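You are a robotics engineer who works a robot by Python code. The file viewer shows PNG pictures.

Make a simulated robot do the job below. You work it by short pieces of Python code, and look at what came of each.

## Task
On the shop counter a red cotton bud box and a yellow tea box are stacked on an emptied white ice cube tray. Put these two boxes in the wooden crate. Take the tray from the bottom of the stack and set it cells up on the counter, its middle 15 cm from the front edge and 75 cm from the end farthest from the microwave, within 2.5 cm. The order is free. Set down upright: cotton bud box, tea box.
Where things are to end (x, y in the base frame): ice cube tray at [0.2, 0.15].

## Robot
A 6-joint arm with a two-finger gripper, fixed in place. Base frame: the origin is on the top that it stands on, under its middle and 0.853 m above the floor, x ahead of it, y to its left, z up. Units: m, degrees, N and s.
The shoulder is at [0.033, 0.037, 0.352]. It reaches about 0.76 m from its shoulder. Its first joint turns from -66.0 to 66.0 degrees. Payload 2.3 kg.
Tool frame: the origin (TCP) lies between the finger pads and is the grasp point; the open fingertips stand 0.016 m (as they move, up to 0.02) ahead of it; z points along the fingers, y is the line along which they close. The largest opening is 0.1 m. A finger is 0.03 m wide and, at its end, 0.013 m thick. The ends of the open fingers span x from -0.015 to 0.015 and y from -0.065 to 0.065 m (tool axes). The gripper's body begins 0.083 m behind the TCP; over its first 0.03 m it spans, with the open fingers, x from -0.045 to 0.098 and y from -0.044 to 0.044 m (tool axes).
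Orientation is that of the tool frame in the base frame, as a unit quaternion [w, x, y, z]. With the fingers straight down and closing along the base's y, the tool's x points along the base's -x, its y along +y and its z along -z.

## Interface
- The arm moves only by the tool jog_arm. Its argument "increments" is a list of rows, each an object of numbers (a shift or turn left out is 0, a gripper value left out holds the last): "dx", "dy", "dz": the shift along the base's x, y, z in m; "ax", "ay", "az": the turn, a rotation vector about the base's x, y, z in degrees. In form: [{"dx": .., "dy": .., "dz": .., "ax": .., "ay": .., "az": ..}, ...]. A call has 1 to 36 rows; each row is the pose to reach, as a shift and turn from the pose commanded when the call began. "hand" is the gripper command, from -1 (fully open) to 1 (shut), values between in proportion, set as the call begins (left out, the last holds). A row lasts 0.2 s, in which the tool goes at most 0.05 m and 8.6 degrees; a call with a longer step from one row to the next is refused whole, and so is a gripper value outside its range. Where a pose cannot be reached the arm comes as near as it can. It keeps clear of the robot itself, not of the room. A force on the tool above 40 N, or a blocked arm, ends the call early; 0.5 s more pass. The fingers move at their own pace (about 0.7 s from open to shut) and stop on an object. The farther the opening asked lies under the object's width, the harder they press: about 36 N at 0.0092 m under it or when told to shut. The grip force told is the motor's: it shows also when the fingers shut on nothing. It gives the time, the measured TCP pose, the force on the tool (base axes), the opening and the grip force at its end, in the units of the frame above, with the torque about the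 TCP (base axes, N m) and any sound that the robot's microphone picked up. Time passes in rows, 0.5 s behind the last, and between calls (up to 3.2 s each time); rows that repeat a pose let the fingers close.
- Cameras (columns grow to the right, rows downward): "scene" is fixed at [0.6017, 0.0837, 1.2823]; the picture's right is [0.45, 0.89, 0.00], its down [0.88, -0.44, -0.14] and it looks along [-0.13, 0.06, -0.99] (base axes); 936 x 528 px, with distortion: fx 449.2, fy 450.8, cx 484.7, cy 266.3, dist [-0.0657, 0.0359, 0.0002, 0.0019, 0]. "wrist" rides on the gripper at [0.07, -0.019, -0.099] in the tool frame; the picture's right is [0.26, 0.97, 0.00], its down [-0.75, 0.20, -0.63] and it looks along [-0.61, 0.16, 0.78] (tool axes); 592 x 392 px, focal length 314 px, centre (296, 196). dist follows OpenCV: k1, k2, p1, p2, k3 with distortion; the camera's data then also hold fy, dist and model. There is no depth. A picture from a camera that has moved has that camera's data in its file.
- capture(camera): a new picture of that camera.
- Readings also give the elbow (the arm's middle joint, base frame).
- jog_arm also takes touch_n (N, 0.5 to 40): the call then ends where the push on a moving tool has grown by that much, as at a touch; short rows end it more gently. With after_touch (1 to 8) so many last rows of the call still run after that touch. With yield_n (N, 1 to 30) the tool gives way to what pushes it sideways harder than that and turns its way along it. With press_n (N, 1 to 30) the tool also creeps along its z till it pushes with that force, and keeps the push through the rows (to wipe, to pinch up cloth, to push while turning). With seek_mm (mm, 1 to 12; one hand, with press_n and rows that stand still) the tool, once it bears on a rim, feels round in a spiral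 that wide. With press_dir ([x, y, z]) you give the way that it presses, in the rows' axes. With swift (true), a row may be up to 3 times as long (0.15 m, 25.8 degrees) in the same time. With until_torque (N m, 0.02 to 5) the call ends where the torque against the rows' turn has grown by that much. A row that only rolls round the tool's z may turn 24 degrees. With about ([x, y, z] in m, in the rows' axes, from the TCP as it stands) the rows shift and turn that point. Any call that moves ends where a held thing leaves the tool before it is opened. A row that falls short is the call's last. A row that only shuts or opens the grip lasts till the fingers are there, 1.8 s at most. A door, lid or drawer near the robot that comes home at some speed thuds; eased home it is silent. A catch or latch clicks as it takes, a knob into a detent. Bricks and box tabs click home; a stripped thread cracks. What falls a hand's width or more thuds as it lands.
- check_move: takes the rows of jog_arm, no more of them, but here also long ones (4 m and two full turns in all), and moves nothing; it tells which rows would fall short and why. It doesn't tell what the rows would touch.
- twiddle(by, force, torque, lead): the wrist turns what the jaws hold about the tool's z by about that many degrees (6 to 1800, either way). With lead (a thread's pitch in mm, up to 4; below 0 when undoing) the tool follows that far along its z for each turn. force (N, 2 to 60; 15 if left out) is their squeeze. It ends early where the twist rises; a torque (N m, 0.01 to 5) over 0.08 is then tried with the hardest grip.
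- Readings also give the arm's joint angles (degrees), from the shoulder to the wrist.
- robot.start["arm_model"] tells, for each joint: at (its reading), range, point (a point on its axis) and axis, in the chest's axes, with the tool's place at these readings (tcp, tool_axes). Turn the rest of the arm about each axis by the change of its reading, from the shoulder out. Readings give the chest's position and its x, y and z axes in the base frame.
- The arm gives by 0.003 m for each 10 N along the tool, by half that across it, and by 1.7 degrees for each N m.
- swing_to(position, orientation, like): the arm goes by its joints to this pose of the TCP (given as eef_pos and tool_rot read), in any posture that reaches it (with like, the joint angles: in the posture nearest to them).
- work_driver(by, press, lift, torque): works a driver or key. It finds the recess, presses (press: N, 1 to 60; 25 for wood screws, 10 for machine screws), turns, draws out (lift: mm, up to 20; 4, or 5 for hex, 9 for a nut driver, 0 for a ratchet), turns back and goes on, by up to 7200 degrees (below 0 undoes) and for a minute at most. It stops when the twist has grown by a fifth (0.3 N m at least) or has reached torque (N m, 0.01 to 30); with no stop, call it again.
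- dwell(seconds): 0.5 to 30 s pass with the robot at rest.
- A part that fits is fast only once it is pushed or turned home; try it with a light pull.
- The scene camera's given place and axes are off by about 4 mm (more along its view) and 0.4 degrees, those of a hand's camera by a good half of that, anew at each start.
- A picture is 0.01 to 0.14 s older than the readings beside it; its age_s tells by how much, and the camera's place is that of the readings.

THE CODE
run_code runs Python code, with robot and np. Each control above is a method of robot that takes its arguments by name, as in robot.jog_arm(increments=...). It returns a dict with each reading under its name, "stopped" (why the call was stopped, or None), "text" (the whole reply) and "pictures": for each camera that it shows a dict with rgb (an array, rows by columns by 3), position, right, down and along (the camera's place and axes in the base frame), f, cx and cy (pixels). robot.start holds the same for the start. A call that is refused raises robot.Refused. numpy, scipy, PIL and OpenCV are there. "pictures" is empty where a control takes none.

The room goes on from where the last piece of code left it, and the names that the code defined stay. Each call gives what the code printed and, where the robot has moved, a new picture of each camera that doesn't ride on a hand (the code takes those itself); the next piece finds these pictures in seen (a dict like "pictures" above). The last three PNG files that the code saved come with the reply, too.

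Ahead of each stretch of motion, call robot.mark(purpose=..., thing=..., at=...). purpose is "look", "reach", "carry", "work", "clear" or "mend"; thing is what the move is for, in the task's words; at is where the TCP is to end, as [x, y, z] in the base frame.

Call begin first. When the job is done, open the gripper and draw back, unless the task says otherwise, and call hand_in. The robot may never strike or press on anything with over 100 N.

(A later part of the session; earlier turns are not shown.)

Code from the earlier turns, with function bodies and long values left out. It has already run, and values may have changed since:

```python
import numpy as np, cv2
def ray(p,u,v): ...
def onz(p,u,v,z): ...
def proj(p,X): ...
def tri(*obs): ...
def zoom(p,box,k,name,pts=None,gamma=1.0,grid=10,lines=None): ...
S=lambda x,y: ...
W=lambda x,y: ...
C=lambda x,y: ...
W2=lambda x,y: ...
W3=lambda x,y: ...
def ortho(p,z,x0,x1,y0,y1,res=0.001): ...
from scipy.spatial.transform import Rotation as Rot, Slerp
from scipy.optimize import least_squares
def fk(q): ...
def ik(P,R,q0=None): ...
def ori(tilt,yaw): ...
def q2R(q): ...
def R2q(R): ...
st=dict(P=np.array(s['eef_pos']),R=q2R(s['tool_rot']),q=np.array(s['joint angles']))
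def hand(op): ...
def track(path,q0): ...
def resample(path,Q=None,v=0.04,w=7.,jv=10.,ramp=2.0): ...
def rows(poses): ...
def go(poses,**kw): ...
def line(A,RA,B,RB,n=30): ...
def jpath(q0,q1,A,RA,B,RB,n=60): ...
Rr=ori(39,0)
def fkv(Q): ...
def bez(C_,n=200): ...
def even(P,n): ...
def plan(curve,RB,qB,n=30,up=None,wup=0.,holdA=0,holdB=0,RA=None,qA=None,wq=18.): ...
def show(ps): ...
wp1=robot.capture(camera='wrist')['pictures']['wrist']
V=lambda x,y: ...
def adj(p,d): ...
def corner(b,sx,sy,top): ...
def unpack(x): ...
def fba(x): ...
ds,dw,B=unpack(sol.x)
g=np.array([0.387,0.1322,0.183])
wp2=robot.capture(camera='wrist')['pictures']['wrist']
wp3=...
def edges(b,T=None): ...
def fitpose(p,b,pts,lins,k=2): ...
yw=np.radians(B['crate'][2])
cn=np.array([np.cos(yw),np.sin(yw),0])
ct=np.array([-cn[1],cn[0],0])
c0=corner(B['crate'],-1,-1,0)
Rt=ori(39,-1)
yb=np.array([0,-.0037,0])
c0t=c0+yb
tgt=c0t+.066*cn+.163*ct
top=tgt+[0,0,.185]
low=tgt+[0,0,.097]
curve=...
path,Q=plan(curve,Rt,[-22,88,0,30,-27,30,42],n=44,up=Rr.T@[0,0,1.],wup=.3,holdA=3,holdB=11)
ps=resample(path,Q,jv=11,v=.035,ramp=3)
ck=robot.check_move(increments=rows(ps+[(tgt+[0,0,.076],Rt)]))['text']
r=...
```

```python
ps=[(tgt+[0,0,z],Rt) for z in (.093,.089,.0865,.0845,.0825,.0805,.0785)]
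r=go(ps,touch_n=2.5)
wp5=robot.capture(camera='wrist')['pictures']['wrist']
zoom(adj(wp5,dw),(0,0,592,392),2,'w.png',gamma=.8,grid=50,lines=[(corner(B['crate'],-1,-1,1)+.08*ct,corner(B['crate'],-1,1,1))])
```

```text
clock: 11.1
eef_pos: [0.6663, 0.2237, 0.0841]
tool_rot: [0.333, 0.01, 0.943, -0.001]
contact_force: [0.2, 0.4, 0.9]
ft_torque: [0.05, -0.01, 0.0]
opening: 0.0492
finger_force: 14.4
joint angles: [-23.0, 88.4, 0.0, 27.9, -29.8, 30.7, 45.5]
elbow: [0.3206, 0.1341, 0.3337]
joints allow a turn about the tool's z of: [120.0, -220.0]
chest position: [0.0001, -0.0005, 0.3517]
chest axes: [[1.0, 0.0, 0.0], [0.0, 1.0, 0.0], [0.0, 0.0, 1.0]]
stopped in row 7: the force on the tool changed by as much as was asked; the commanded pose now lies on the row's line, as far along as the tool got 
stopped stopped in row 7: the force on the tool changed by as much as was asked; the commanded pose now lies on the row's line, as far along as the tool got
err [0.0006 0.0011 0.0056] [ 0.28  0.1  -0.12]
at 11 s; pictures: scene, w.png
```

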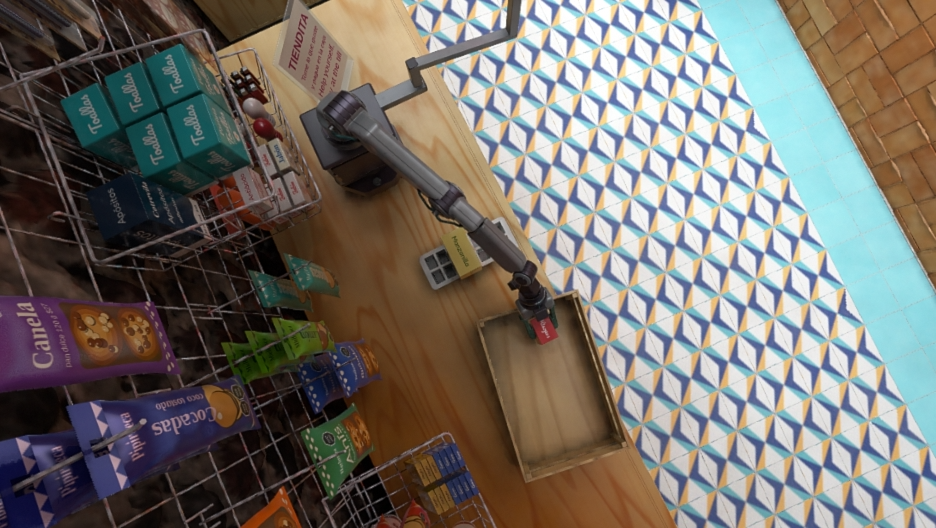

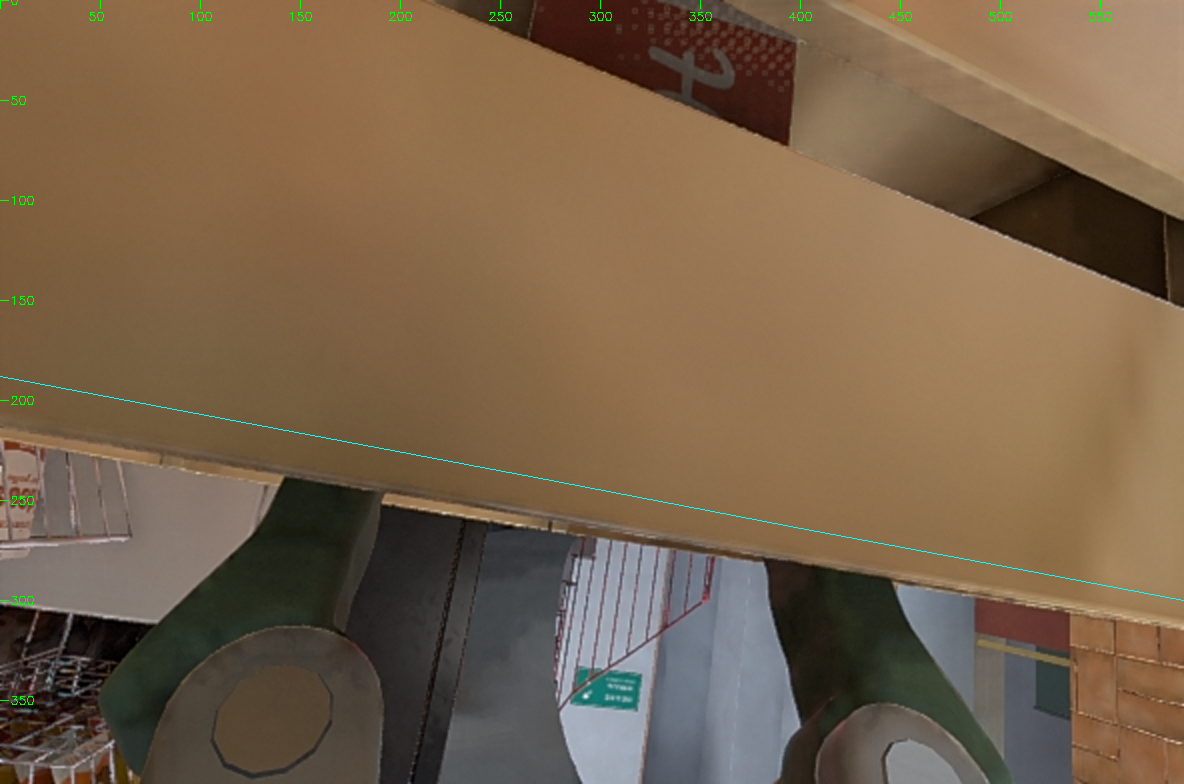

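```python
st['P']=tgt+[0,0,.084];st['R']=Rt.copy()
redP=tgt.copy()
Rte=ori(27.5,0)
tt=c0t+.067*cn+.072*ct
print('tea place',tt,ik(tt+[0,0,.066],ori(27.5,-7),[-15,85,0,30,-17,38,36]))
pre=np.array([0.368,0.1195,0.145]);gt=np.array([0.378,0.1195,0.092])
qg,e=ik(gt,Rte,[-25,45,0,130,25,-25,0]);print('tea grasp',qg,e)
P0=st['P'].copy();u=P0+[-.003,0,.04]
curve=np.r_[np.linspace(P0,u,30)[:-1],bez([u,u+[-.004,0,.055],u+[-.03,-.01,.07],pre+[0.02,.005,.05],pre+[-.005,0,.04],pre])]
path,Q=plan(curve,Rte,qg,n=40,holdA=6,holdB=2)
ps=resample(path,Q,jv=12,v=.04,ramp=2.5); show(ps)
```

```text
tea place [0.65255512 0.13256292 0.        ] (array([-14.6,  85.4,   0. ,  33.5, -16.7,  36.5,  32.9]), 0.0)
tea grasp [-23.2  49.4   0.  134.   20.9 -30.6   2.6] 0.0
pos resid 0.0002
[0.665 0.223 0.091] [ 0.63 -0.01 -0.78] [ 0.02  1.   -0.  ] [-23.   86.9   0.   29.6 -30.2  30.6  45.7] 0.0
[0.664 0.223 0.113] [ 0.63 -0.01 -0.78] [ 0.02  1.   -0.  ] [-23.1  82.    0.   35.4 -31.1  29.9  46.7] 0.0
[0.657 0.221 0.147] [ 0.62  0.   -0.78] [0.01 1.   0.01] [-22.9  74.3   0.   44.1 -29.9  28.8  45.8] 0.0
[0.637 0.214 0.166] [ 0.58  0.03 -0.81] [-0.01  1.    0.03] [-22.1  66.7   0.   55.3 -25.8  25.9  42.2] 0.0
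[0.612 0.205 0.175] [ 0.55  0.07 -0.83] [-0.03  1.    0.06] [-21.1  60.1   0.   66.6 -21.1  21.9  37.8] 0.0
[0.583 0.195 0.181] [ 0.52  0.11 -0.85] [-0.05  0.99  0.09] [-20.1  54.    0.   77.9 -15.6  17.   32.3] 0.0
[0.552 0.184 0.185] [ 0.49  0.14 -0.86] [-0.07  0.99  0.12] [-19.2  48.4   0.   89.2  -9.1  11.7  25.6] 0.0
[0.517 0.172 0.187] [ 0.48  0.16 -0.86] [-0.07  0.99  0.14] [-18.5  43.2   0.  100.5  -1.6   5.9  17.9] 0.0
[0.482 0.159 0.187] [ 0.48  0.16 -0.86] [-0.07  0.99  0.14] [-18.4  38.5   0.  111.2  -1.3   0.1  17.7] 0.0
[0.446 0.147 0.186] [ 0.48  0.14 -0.87] [-0.06  0.99  0.12] [-19.   34.7   0.  121.1  15.3  -5.8   1.8] 0.0
[0.411 0.135 0.181] [ 0.48  0.09 -0.87] [-0.04  1.    0.09] [-20.5  31.9   0.  130.   23.6 -11.7  -4.7] 0.0
[0.379 0.124 0.171] [ 0.47  0.03 -0.88] [-0.01  1.    0.03] [-22.8  31.5   0.  137.   29.7 -17.7  -8. ] 0.0
[0.368 0.12  0.153] [ 0.46  0.   -0.89] [-0.  1.  0.] [-23.9  35.    0.  138.6  29.8 -21.8  -6.5] 0.0
[0.368 0.12  0.145] [ 0.46  0.   -0.89] [-0.  1.  0.] [-24.   36.8   0.  138.4  28.5 -23.2  -5. ] 0.0
every row is in reach
at 11 s; pictures: scene
```

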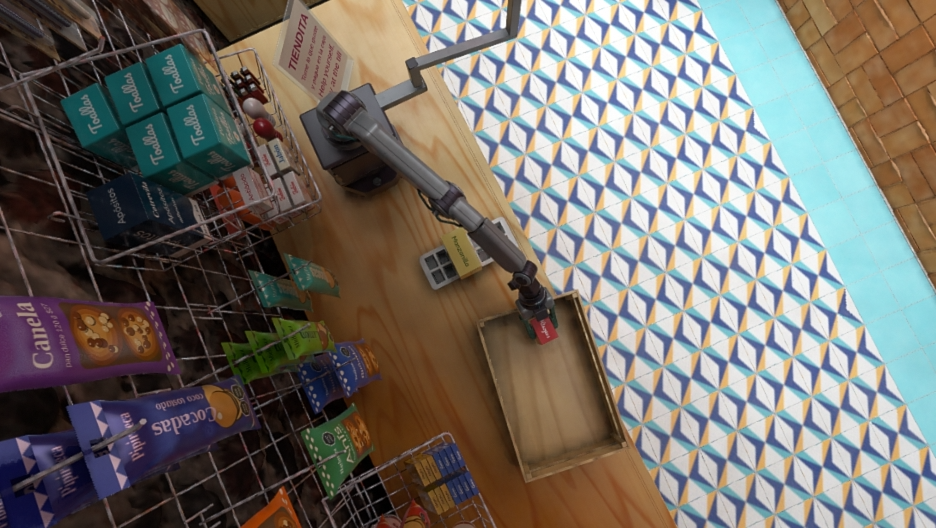

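```python
def best_sampling(path,Q,v0=.04,jv=12,ramps=(2.,2.5,3.)):
    best=None
    for k in (1,.94,.88):
        for rp in ramps:
            ps=resample(path,Q,jv=jv*k,v=v0*k,ramp=rp);j=track(ps,st['q'])[0][:,5]
            m=min(np.abs(j).min(),np.abs((j[1:]+j[:-1])/2).min())
            sc_=min(m,1.2)-.02*len(ps)
            if best is None or sc_>best[0]: best=(sc_,ps,j)
    print(best[2]);return best[1]
ps=best_sampling(path,Q)
ck=robot.check_move(increments=rows(ps))['text'];print(ck)
if ck.startswith('every'):
    robot.mark(purpose='clear',thing='red cotton bud box',at=[float(x) for x in st['P']])
    r=go([(st['P'],st['R'])],hand=hand(0.068))
    robot.mark(purpose='reach',thing='yellow tea box',at=[float(x) for x in gt])
    r=go(ps,hand=hand(0.09))
    wp6=robot.capture(camera='wrist')['pictures']['wrist']
    zoom(adj(wp6,dw),(0,0,592,392),2,'w.png',gamma=.8,grid=50,lines=edges(B['tea']))
```

```text
[ 30.7  30.   29.7  27.6  24.6  20.8  16.4  11.7   6.6   1.4  -3.7  -8.9 -14.3 -19.2 -22.2 -23.2]
every row is in reach
clock: 11.6
eef_pos: [0.6663, 0.2237, 0.084]
tool_rot: [0.333, 0.009, 0.943, -0.001]
contact_force: [0.1, 0.1, 0.4]
mean force: [-0.82, -0.25, 0.37]
ft_torque: [0.01, 0.02, 0.04]
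opening: 0.068
finger_force: 0.1
joint angles: [-23.0, 88.4, 0.0, 27.9, -29.8, 30.7, 45.5]
elbow: [0.3206, 0.1341, 0.3337]
joints allow a turn about the tool's z of: [120.0, -220.0]
chest position: [0.0001, -0.0005, 0.3517]
chest axes: [[1.0, 0.0, 0.0], [0.0, 1.0, 0.0], [0.0, 0.0, 1.0]] 
stopped None
err [0.0006 0.0011 0.    ] [ 0.24  0.1  -0.01]
clock: 15.1
eef_pos: [0.369, 0.1207, 0.1459]
tool_rot: [0.24, -0.002, 0.971, 0.001]
contact_force: [0.3, -0.8, 0.2]
ft_torque: [0.0, 0.01, 0.04]
opening: 0.09
finger_force: 0.0
joint angles: [-24.0, 36.8, 0.0, 138.7, 28.0, -23.7, -4.6]
elbow: [0.226, 0.1009, 0.5746]
joints allow a turn about the tool's z of: [170.0, -160.0]
chest position: [0.0001, -0.0005, 0.3517]
chest axes: [[1.0, 0.0, 0.0], [0.0, 1.0, 0.0], [0.0, 0.0, 1.0]] 
stopped None
err [0.001  0.0012 0.0009] [ 0.06 -0.27  0.25]
at 15 s; pictures: scene, w.png
```

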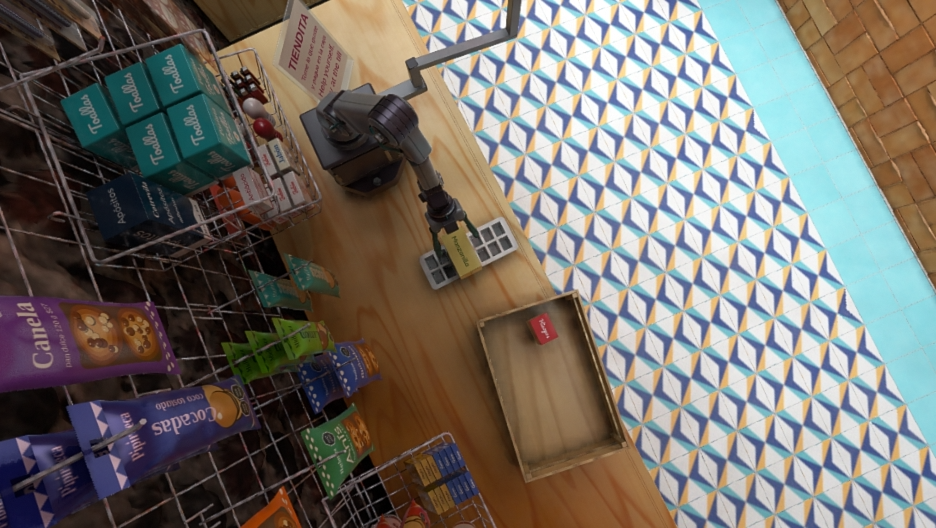

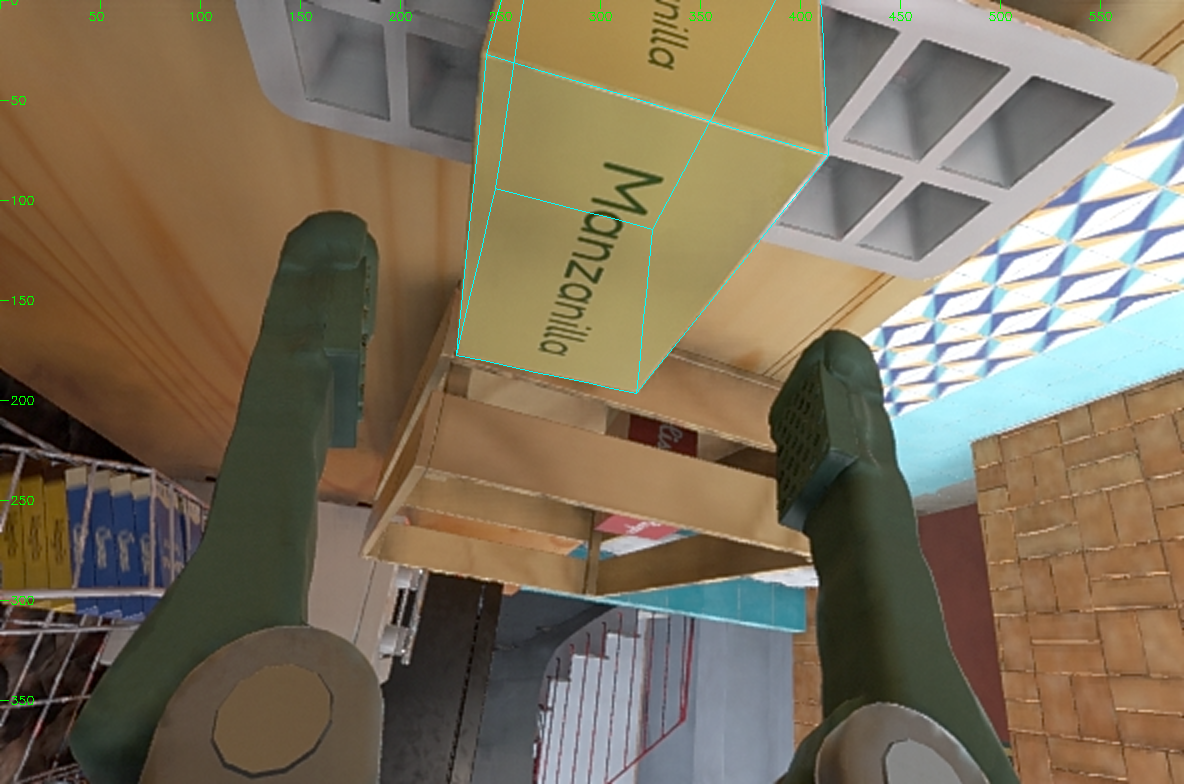

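```python
gt=np.array([0.378,0.1192,0.091])
r=go(resample(line(st['P'],st['R'],gt,Rte),v=0.025))
wp7=robot.capture(camera='wrist')['pictures']['wrist']
zoom(adj(wp7,dw),(0,0,592,392),2,'a.png',gamma=.8,grid=50,lines=edges(B['tea']))
if not r['stopped'] and np.linalg.norm(r['contact_force'])<2:
    r=go([(gt,Rte)],hand=hand(0.058))
    wp8=robot.capture(camera='wrist')['pictures']['wrist']
    zoom(adj(wp8,dw),(0,0,592,392),2,'w.png',gamma=.8,grid=50,lines=edges(B['tea']))
```

```text
clock: 16.4
eef_pos: [0.3784, 0.1204, 0.0906]
tool_rot: [0.24, -0.002, 0.971, 0.0]
contact_force: [0.8, -0.2, 0.1]
ft_torque: [-0.01, -0.01, 0.02]
opening: 0.09
finger_force: 0.0
joint angles: [-23.3, 49.8, 0.0, 134.0, 20.6, -31.2, 2.9]
elbow: [0.2704, 0.1152, 0.5238]
joints allow a turn about the tool's z of: [170.0, -170.0]
chest position: [0.0001, -0.0005, 0.3517]
chest axes: [[1.0, 0.0, 0.0], [0.0, 1.0, 0.0], [0.0, 0.0, 1.0]] 
stopped None
err [ 0.0004  0.0012 -0.0004] [-0.05 -0.27  0.22]
clock: 17.2
eef_pos: [0.3778, 0.1204, 0.0902]
tool_rot: [0.24, -0.001, 0.971, 0.0]
contact_force: [0.8, 0.8, -0.5]
mean force: [-0.11, -0.12, 0.04]
ft_torque: [0.0, -0.03, 0.01]
opening: 0.0631
finger_force: 14.3
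joint angles: [-23.4, 49.8, 0.0, 134.1, 20.7, -31.4, 3.0]
elbow: [0.2689, 0.115, 0.525]
joints allow a turn about the tool's z of: [170.0, -170.0]
chest position: [0.0001, -0.0005, 0.3517]
chest axes: [[1.0, 0.0, 0.0], [0.0, 1.0, 0.0], [0.0, 0.0, 1.0]] 
stopped None
err [-0.0002  0.0012 -0.0008] [-0.03 -0.27  0.11]
at 17 s; pictures: scene, a.png, w.png
```

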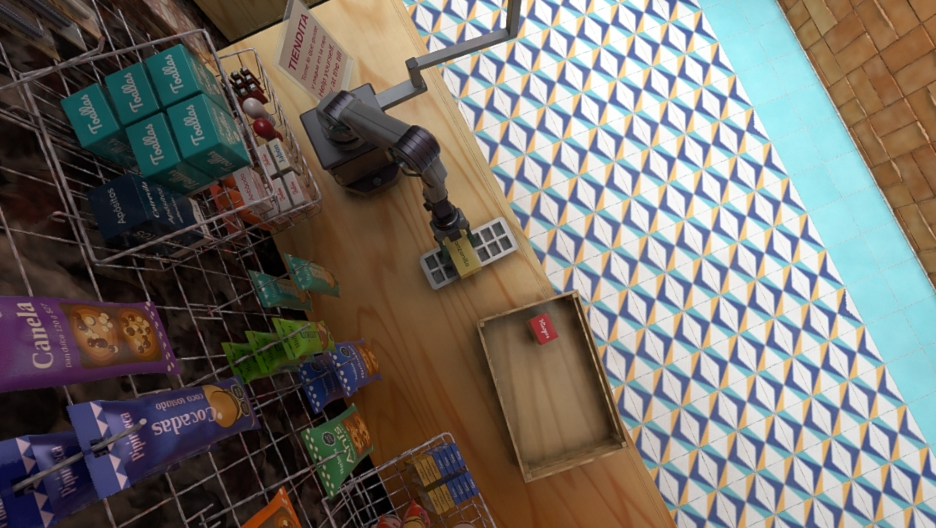

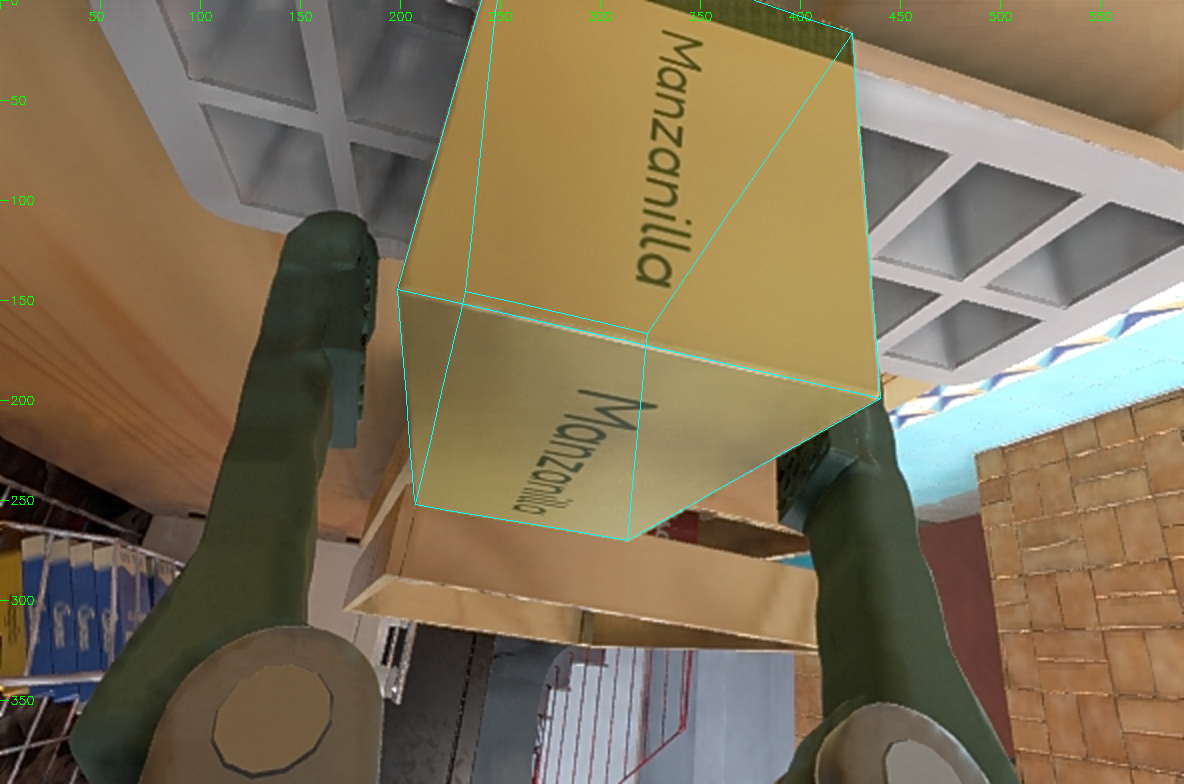

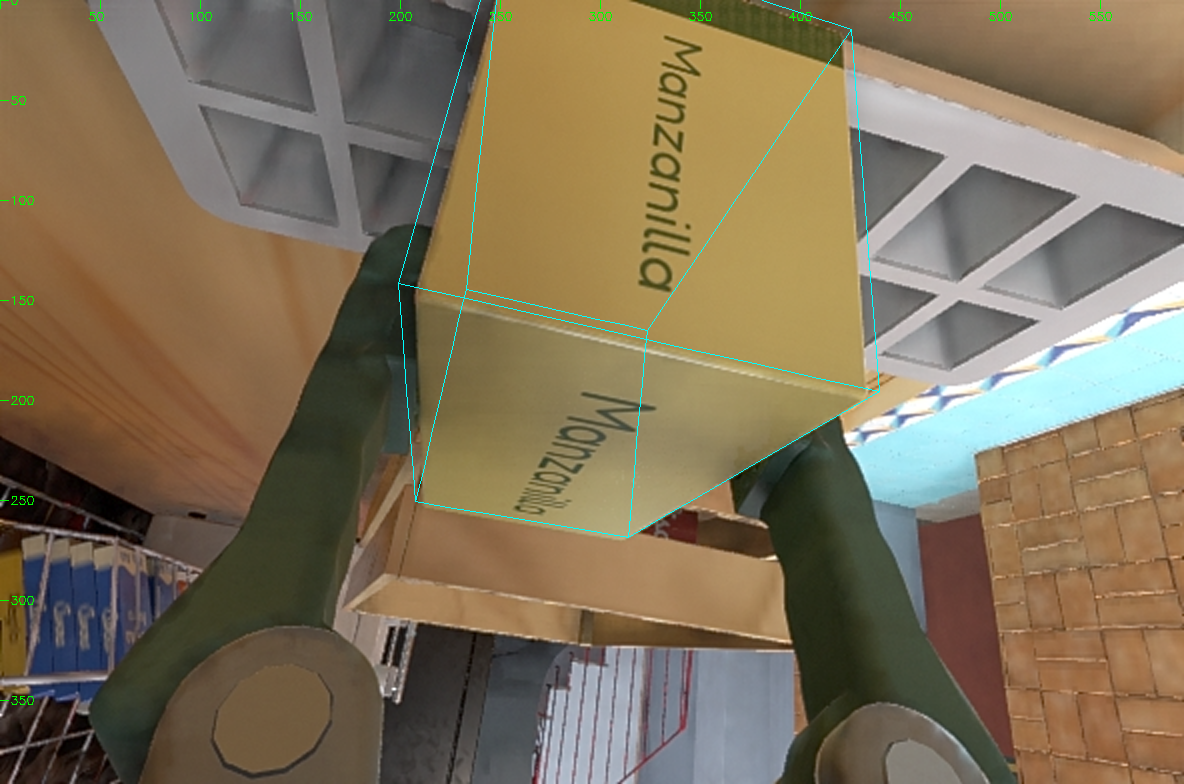

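```python
zoom(wp7,(180,0,460,285),4,'a.png',grid=20)
zoom(wp8,(180,0,460,285),4,'b.png',grid=20)
c=robot.capture(camera='wrist');wp8b=c['pictures']['wrist']
zoom(wp8b,(180,0,460,285),4,'w.png',grid=20)
for p,pts in ((wp7,[(399,289),(880,397),(415,504),(629,540)]),(wp8,[(417,294),(864,395),(419,503),(624,539)])):
    print([onz(adj(p,dw),(u+.5)/2-.5,(v+.5)/2-.5,.1057).round(4) for u,v in pts])
```

```text
[array([0.3309, 0.0911, 0.1057]), array([0.3308, 0.1548, 0.1057]), array([0.4494, 0.0909, 0.1057]), array([0.4494, 0.1552, 0.1057])]
[array([0.3325, 0.093 , 0.1057]), array([0.3328, 0.1539, 0.1057]), array([0.4515, 0.0918, 0.1057]), array([0.454 , 0.1548, 0.1057])]
at 17 s; pictures: a.png, b.png, w.png
```

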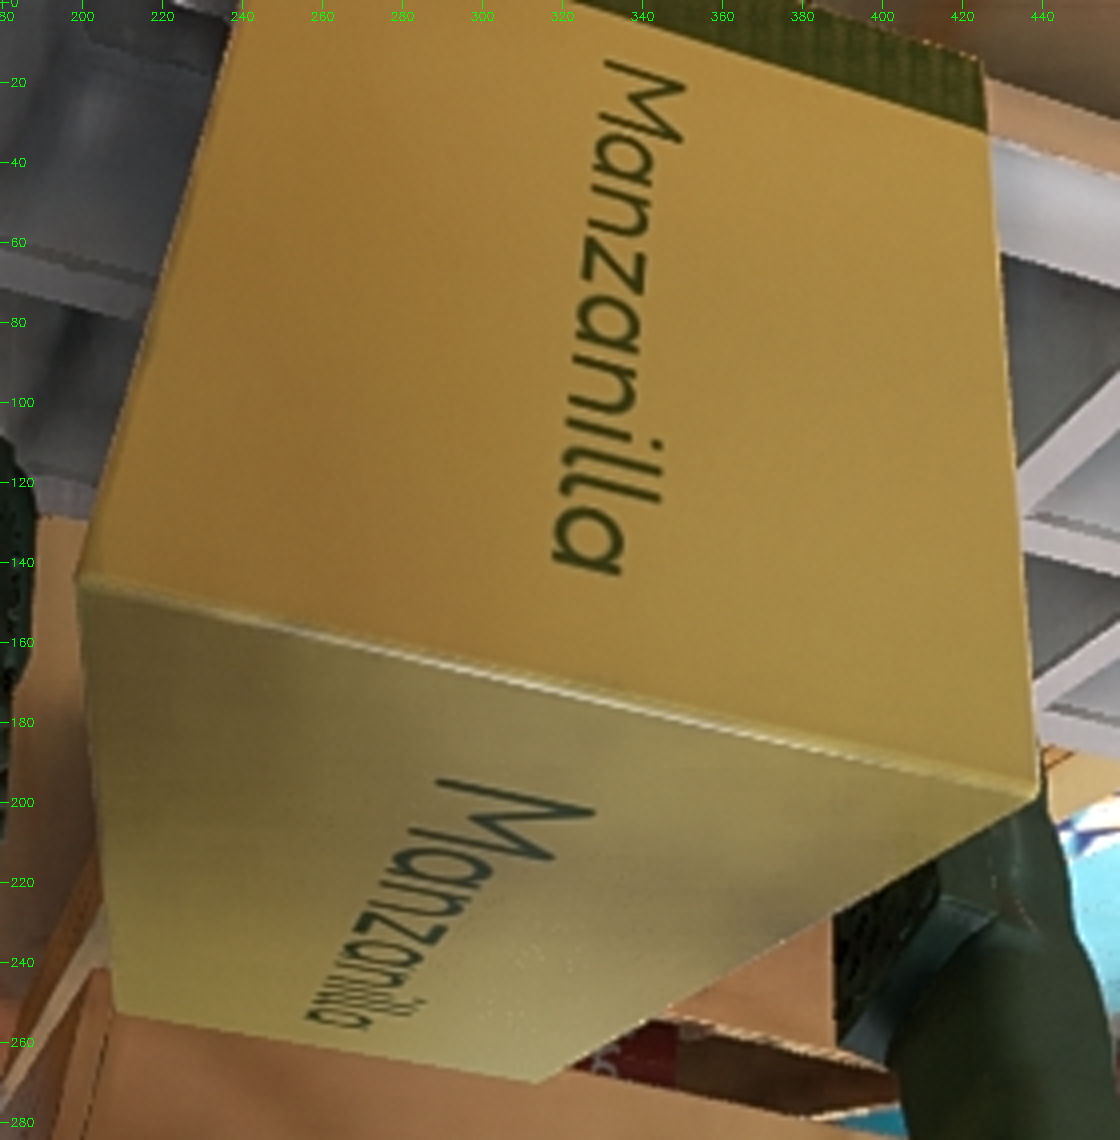

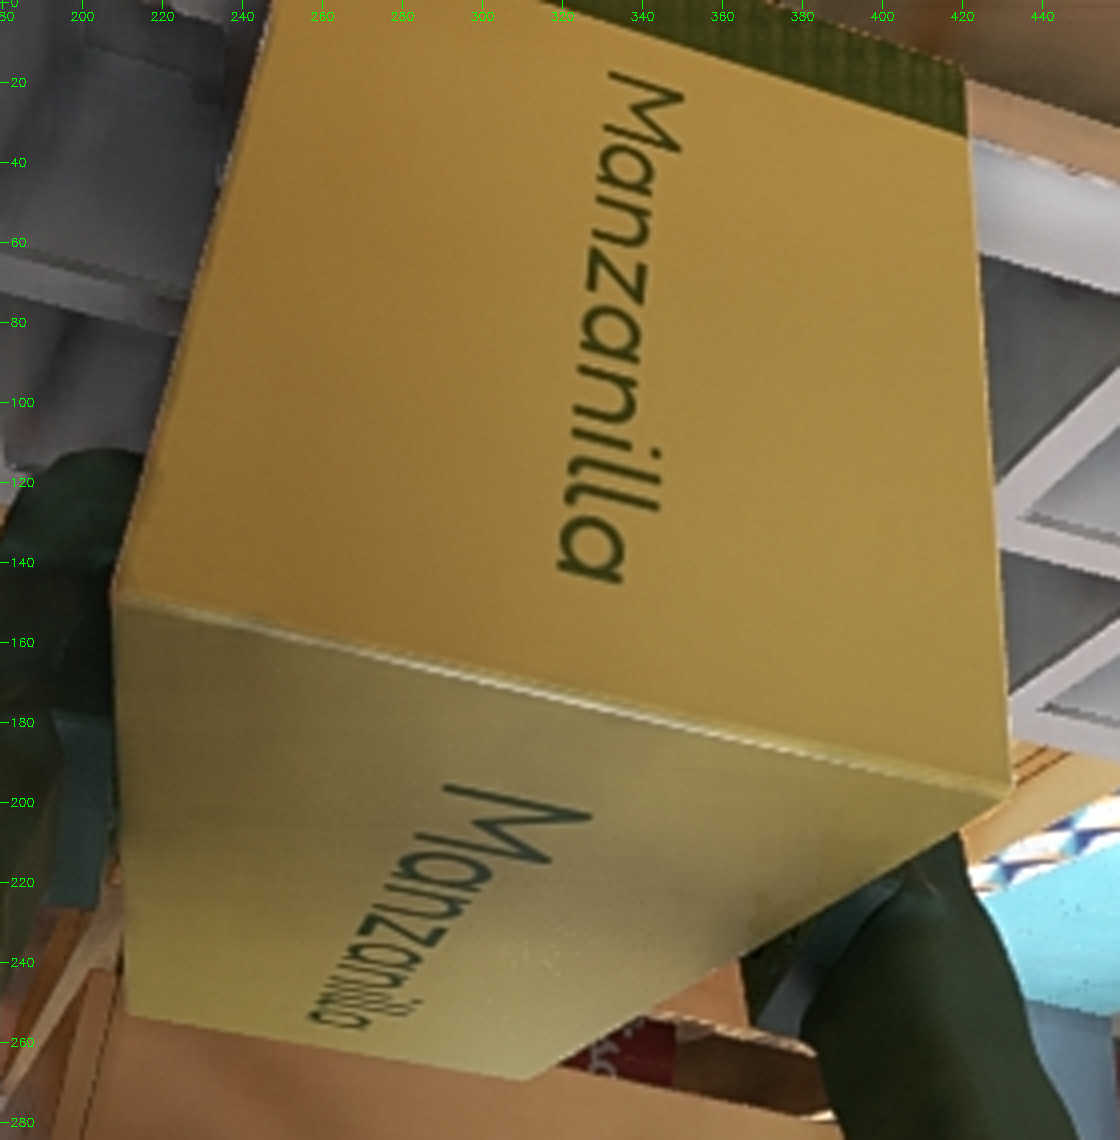

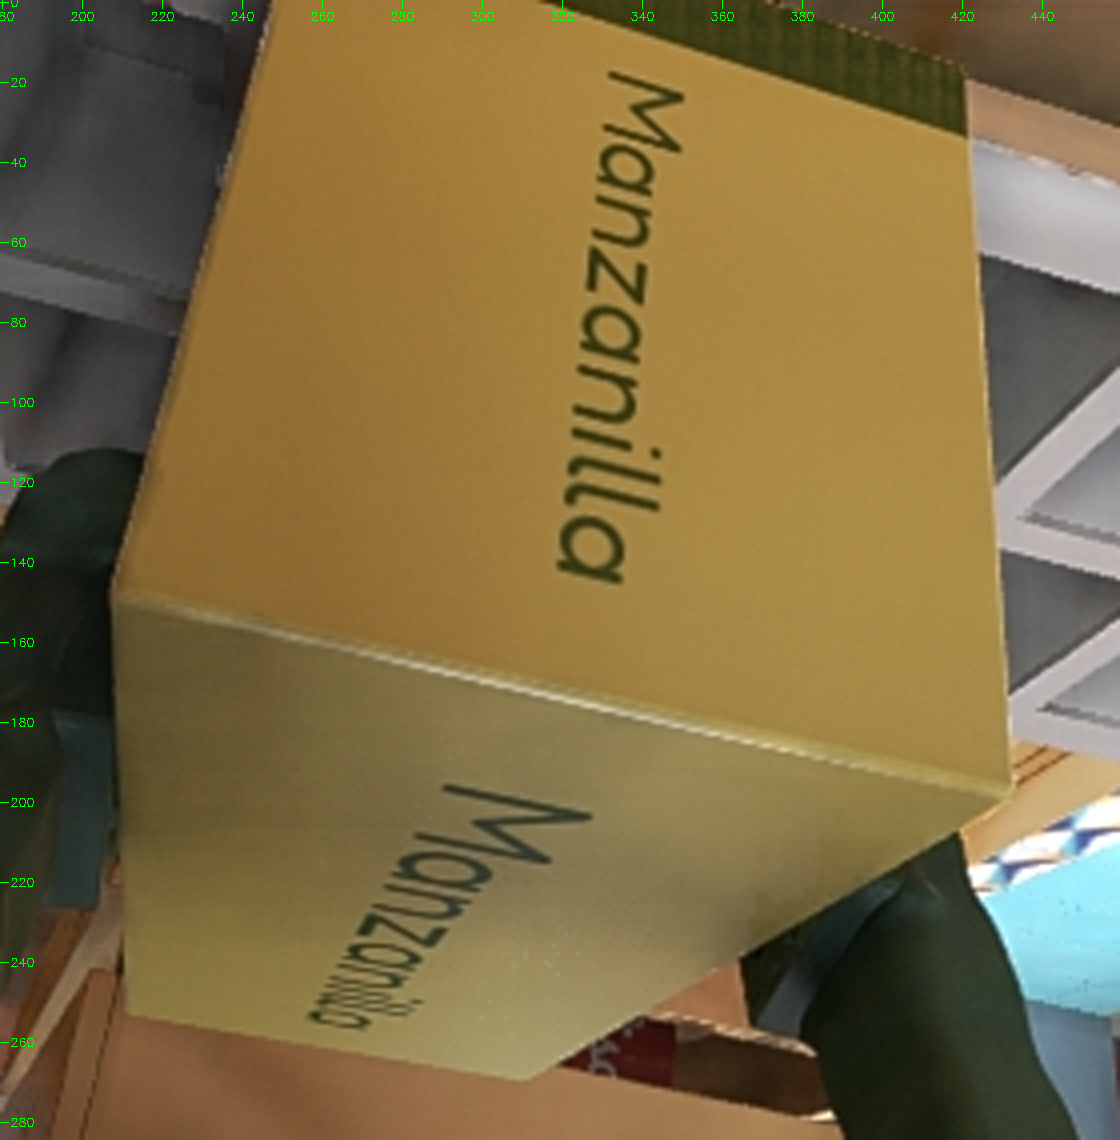

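```python
Rt2=ori(27.5,-7.5); tt=c0t+.0675*cn+.072*ct
top=tt+[0,0,.17];low=tt+[0,0,.078];P0=st['P'].copy();u=P0+[0,0,.015]
curve=np.r_[np.linspace(P0,u,10)[:-1],bez([u,u+[0,0,.085],u+[0.04,0.002,.115],top+[-.02,0,.05],top+[0,0,.05],top]),np.linspace(top,low,50)[1:]]
path,Q=plan(curve,Rt2,[-15,85,0,33,-17,36,33],n=46,up=Rte.T@[0,0,1.],wup=.3,holdA=4,holdB=13)
ps=best_sampling(path,Q,v0=.035,jv=11,ramps=(2.5,3,3.5)); show(ps)
# clearance of the box's bottom over the rim
bp=np.array([[x,y,-.0576] for x in np.linspace(-.047,.072,25) for y in(-.032,.032)])@Rte
for P,R in ps:
    X=P+bp@R.T;a=(X-c0t)@cn
    d=np.hypot(np.maximum(0,np.maximum(-a,a-.008)),np.maximum(0,X[:,2]-.114));print(round(d.min(),3),end=' ')
```

```text
pos resid 0.0003
[-29.7 -26.2 -19.2 -10.2  -2.    5.   11.4  18.   24.5  30.9  37.1  42.3  43.8  40.4  38.1  37.3  37.1]
[0.378 0.119 0.098] [ 0.46 -0.   -0.89] [ 0.  1. -0.] [-23.2  48.    0.  134.3  21.6 -29.7   1.9] 0.0
[0.379 0.119 0.119] [ 0.46  0.   -0.89] [-0.  1.  0.] [-23.1  43.3   0.  135.3  24.1 -26.2  -1.2] 0.0
[0.386 0.12  0.151] [ 0.46  0.05 -0.89] [-0.1  1.   0. ] [-20.9  36.2   0.  135.1  21.6 -19.2  -6.8] 0.0
[0.409 0.121 0.177] [ 0.45  0.1  -0.89] [-0.21  0.98  0.  ] [-17.8  32.    0.  130.4  14.7 -10.2  -9.1] 0.0
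[0.439 0.122 0.193] [ 0.45  0.12 -0.89] [-0.26  0.97  0.  ] [-15.7  31.9   0.  122.5   6.8  -2.   -6.1] 0.0
[0.473 0.124 0.203] [ 0.45  0.12 -0.89] [-0.25  0.97  0.  ] [-14.8  34.1   0.  113.5  -1.2   5.    1.6] 0.0
[0.507 0.126 0.209] [ 0.45  0.09 -0.89] [-0.2   0.98  0.  ] [-14.5  37.6   0.  103.7  -6.9  11.4   9.5] 0.0
[0.541 0.127 0.212] [ 0.46  0.06 -0.89] [-0.13  0.99  0.  ] [-14.6  42.1   0.   93.  -10.8  18.   16.8] 0.0
[0.572 0.129 0.213] [ 0.46  0.02 -0.89] [-0.05  1.    0.  ] [-14.7  47.1   0.   82.  -13.2  24.5  22.6] 0.0
[0.599 0.13  0.212] [ 0.46 -0.01 -0.89] [ 0.02  1.   -0.  ] [-14.9  52.3   0.   71.1 -14.4  30.9  26.8] 0.0
[0.621 0.131 0.208] [ 0.46 -0.04 -0.89] [ 0.08  1.   -0.  ] [-15.   57.8   0.   60.1 -14.9  37.1  29.5] 0.0
[0.64  0.132 0.2  ] [ 0.46 -0.06 -0.89] [0.12 0.99 0.  ] [-14.9  63.7   0.   49.2 -14.9  42.3  30.9] 0.0
[0.653 0.132 0.174] [ 0.46 -0.06 -0.89] [0.13 0.99 0.  ] [-14.7  70.3   0.   41.2 -14.6  43.8  30.6] 0.0
[0.653 0.132 0.139] [ 0.46 -0.06 -0.89] [ 0.13  0.99 -0.  ] [-14.7  74.3   0.   40.6 -15.6  40.4  31.9] 0.0
[0.653 0.132 0.106] [ 0.46 -0.06 -0.89] [ 0.13  0.99 -0.  ] [-14.7  78.9   0.   38.4 -16.4  38.1  33. ] 0.0
[0.653 0.132 0.085] [ 0.46 -0.06 -0.89] [ 0.13  0.99 -0.  ] [-14.7  82.3   0.   35.9 -16.7  37.3  33.4] 0.0
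[0.653 0.132 0.078] [ 0.46 -0.06 -0.89] [0.13 0.99 0.  ] [-14.7  83.5   0.   34.8 -16.8  37.1  33.4] 0.0
every row is in reach
0.126 0.125 0.116 0.094 0.067 0.044 0.037 0.041 0.041 0.04 0.036 0.029 0.012 0.012 0.012 0.012 0.012
at 17 s; pictures: scene
```

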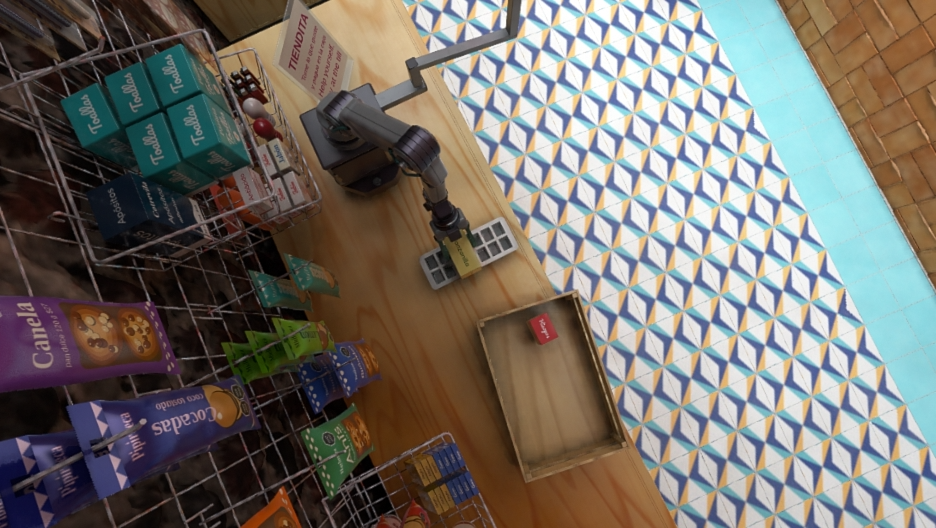

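```python
top=tt+[0,0,.185]
curve=np.r_[np.linspace(P0,u,10)[:-1],bez([u,u+[0,0,.085],u+[0.04,0.002,.115],top+[-.06,0,.03],top+[-.01,0,.025],top])]
path,Q=plan(curve,Rt2,[-15,70,0,41,-15,44,31],n=40,up=Rte.T@[0,0,1.],wup=.3,holdA=4,holdB=2)
ps=best_sampling(path,Q,v0=.035,jv=11,ramps=(2.,2.5,3))
ck=robot.check_move(increments=rows(ps))['text'];print(ck)
if ck.startswith('every'):
    robot.mark(purpose='carry',thing='yellow tea box',at=[float(tt[0]),float(tt[1]),0.065])
    r=go(ps)
    wp9=robot.capture(camera='wrist')['pictures']['wrist']
    zoom(adj(wp9,dw),(0,0,592,392),2,'w.png',gamma=.8,grid=50)
    sc2=robot.capture(camera='scene')['pictures']['scene']
    zoom(sc2,(410,205,600,400),6,'a.png',gamma=.7,grid=20)
```

```text
pos resid 0.0004
[-29.5 -25.2 -17.7  -8.9  -1.2   5.2  11.2  17.3  23.5  29.5  35.4  40.9  44.2  45.2]
every row is in reach
clock: 20.6
eef_pos: [0.6534, 0.1333, 0.1869]
tool_rot: [0.239, 0.063, 0.969, -0.015]
contact_force: [0.1, 0.0, -0.2]
ft_torque: [-0.01, 0.04, -0.02]
opening: 0.0631
finger_force: 13.7
joint angles: [-14.6, 69.2, 0.0, 40.7, -14.2, 45.1, 30.0]
elbow: [0.3247, 0.0847, 0.4305]
joints allow a turn about the tool's z of: [140.0, -200.0]
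chest position: [0.0001, -0.0005, 0.3517]
chest axes: [[1.0, 0.0, 0.0], [0.0, 1.0, 0.0], [0.0, 0.0, 1.0]] 
stopped None
err [0.0004 0.0008 0.0019] [ 0.03 -0.21  0.07]
at 21 s; pictures: scene, w.png, a.png
```

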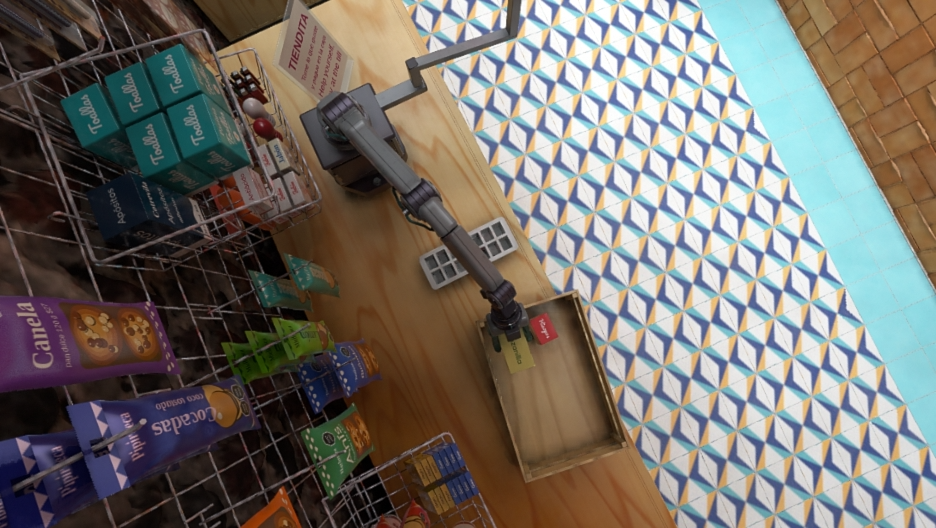

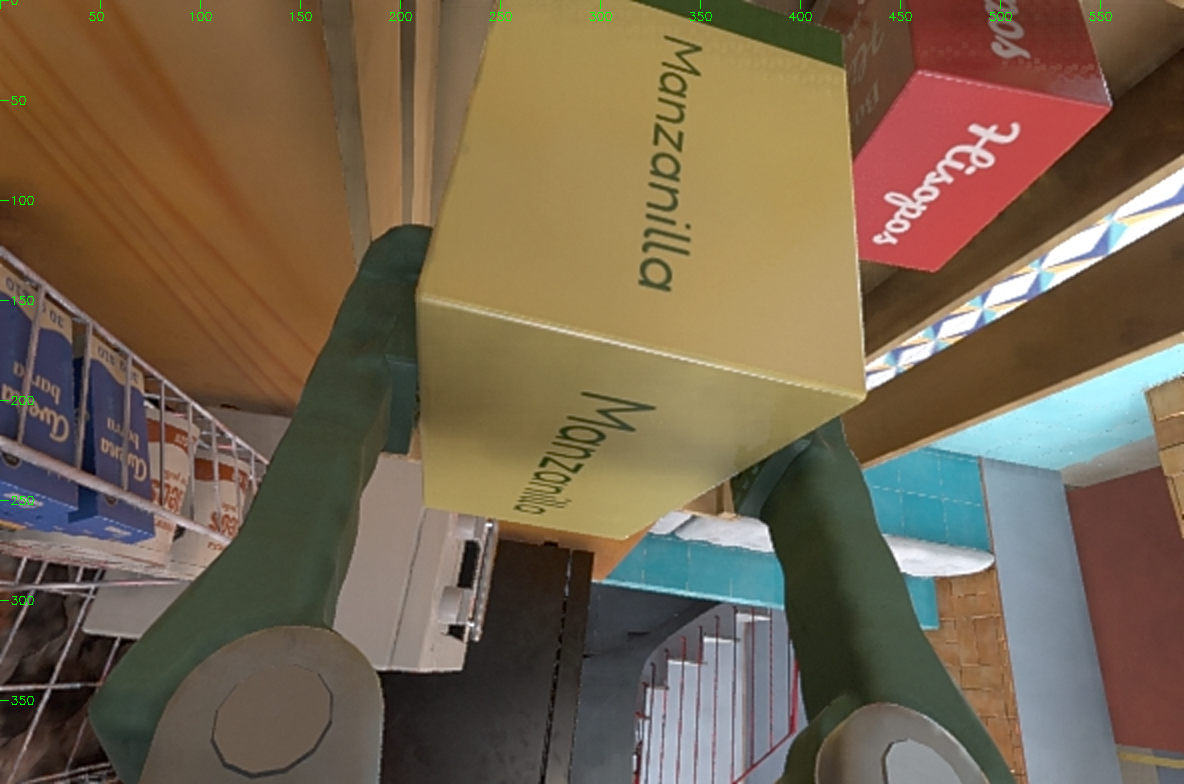

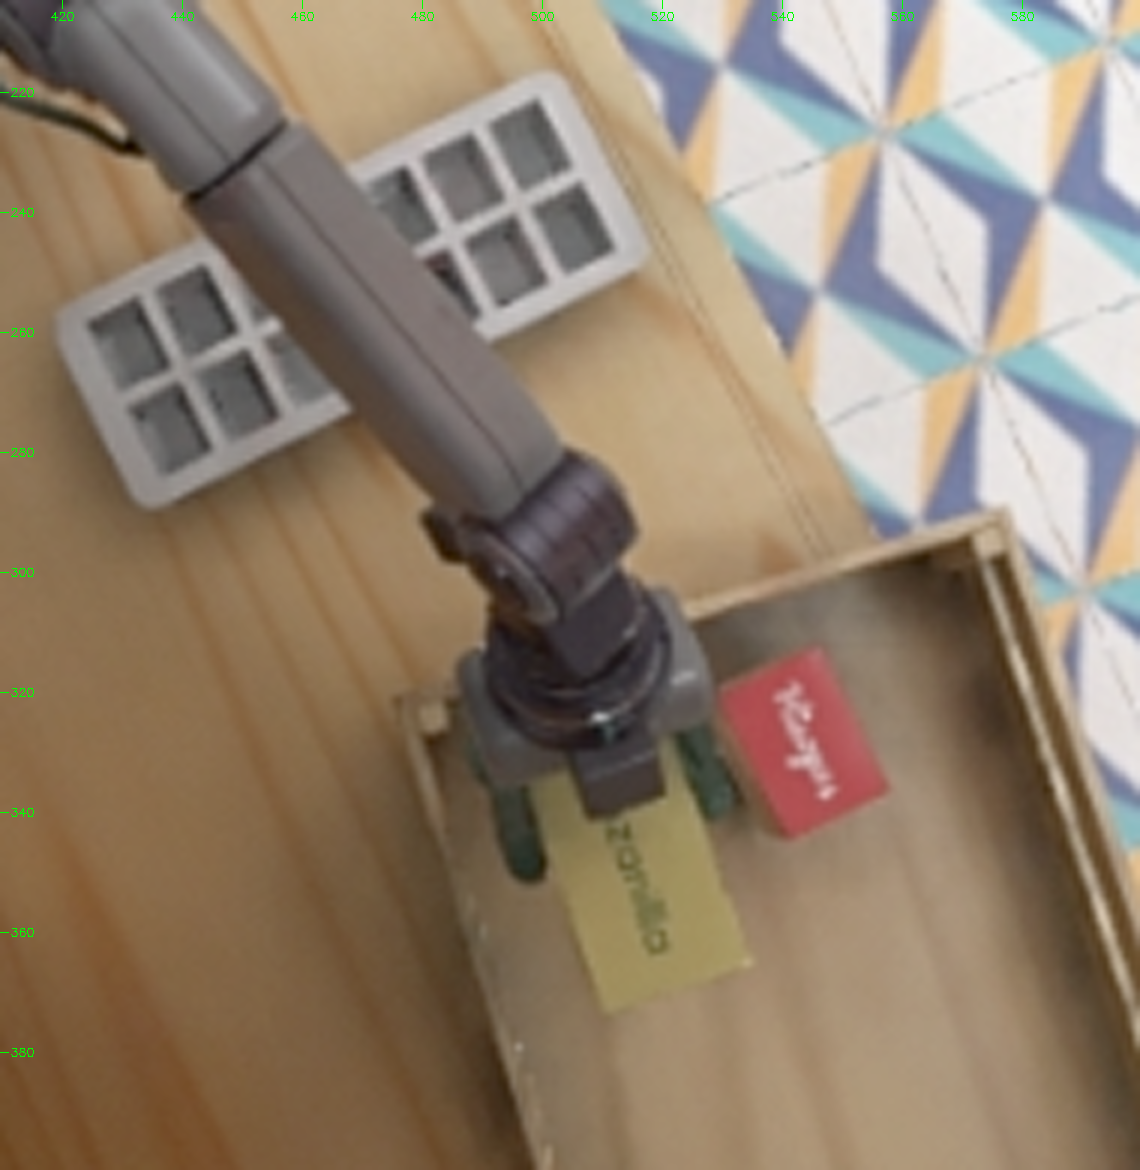

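```python
p9=adj(wp9,dw);Pc=np.array(r['eef_pos']);Rc=q2R(r['tool_rot']);ey=Rc[:,1];ex=np.cross(ey,[0,0,1.])
H=lambda u,v:((u+.5)/2-.5,(v+.5)/2-.5)
for n,uv,z in (('red near right',(918,70),.101),('red near left',(1112,106),.101),('wall in',(357,0),.113),('wall in',(371,235),.113),('tea',(417,294),Pc[2]+.0155),('tea',(865,396),Pc[2]+.0155)):
    X=onz(p9,*H(*uv),z)-Pc;print(n,round(X@ex,4),round(X@ey,4))
# finger outline in tool frame (plane x=0)
def intool(p,r,uv,xt):
    o,d=ray(p,*H(*uv));R=q2R(r['tool_rot']);o=R.T@(o-np.array(r['eef_pos']));d=R.T@d
    return (o+d*(xt-o[0])/d[0]).round(4)
for uv in ((360,265),(320,350),(250,520),(150,630),(90,710)): print(uv,intool(p9,r,uv,0.003))
```

```text
red near right -0.0266 0.0643
red near left -0.0326 0.1125
wall in -0.0115 -0.0629
wall in 0.0746 -0.0671
tea -0.0486 -0.0291
tea -0.0479 0.0284
(360, 265) [ 0.003  -0.0503  0.0217]
(320, 350) [ 0.003  -0.0486 -0.0091]
(250, 520) [ 0.003  -0.0454 -0.0461]
(150, 630) [ 0.003  -0.0492 -0.062 ]
(90, 710) [ 0.003  -0.0503 -0.0706]
at 21 s; pictures: none, as the robot has not moved
```

```python
ps=resample(line(st['P'],st['R'],tt+[0,0,.078],Rt2),v=0.025)
r=go(ps)
if not r['stopped'] and np.linalg.norm(r['contact_force'])<2.5:
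    r=go([(tt+[0,0,z],Rt2) for z in (.074,.070,.0675,.0655,.0635,.0615,.0595,.058)],touch_n=2.5)
wp10=robot.capture(camera='wrist')['pictures']['wrist']
zoom(adj(wp10,dw),(0,0,592,392),2,'w.png',gamma=.8,grid=50)
```

```text
clock: 22.3
eef_pos: [0.6525, 0.1321, 0.0784]
tool_rot: [0.239, 0.063, 0.969, -0.015]
contact_force: [-1.3, 0.7, -0.3]
ft_torque: [0.02, 0.01, 0.0]
opening: 0.0631
finger_force: 13.9
joint angles: [-14.5, 82.9, 0.0, 36.2, -17.0, 36.1, 33.6]
elbow: [0.3401, 0.0882, 0.3644]
joints allow a turn about the tool's z of: [140.0, -200.0]
chest position: [0.0001, -0.0005, 0.3517]
chest axes: [[1.0, 0.0, 0.0], [0.0, 1.0, 0.0], [0.0, 0.0, 1.0]] 
stopped None
err [-0.0005 -0.0004  0.0004] [ 0.03 -0.21  0.07]
clock: 23.9
eef_pos: [0.6536, 0.1338, 0.0675]
tool_rot: [0.239, 0.063, 0.969, -0.015]
contact_force: [-0.3, 0.4, 0.7]
ft_torque: [-0.01, -0.03, -0.01]
opening: 0.0631
finger_force: 13.6
joint angles: [-14.7, 85.5, 0.0, 33.1, -17.1, 36.6, 33.7]
elbow: [0.335, 0.0895, 0.3482]
joints allow a turn about the tool's z of: [140.0, -200.0]
chest position: [0.0001, -0.0005, 0.3517]
chest axes: [[1.0, 0.0, 0.0], [0.0, 1.0, 0.0], [0.0, 0.0, 1.0]]
stopped in row 6: the force on the tool changed by as much as was asked; the commanded pose now lies on the row's line, as far along as the tool got 
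stopped stopped in row 6: the force on the tool changed by as much as was asked; the commanded pose now lies on the row's line, as far along as the tool got
err [0.0006 0.0013 0.0095] [ 0.03 -0.21  0.07]
at 24 s; pictures: scene, w.png
```

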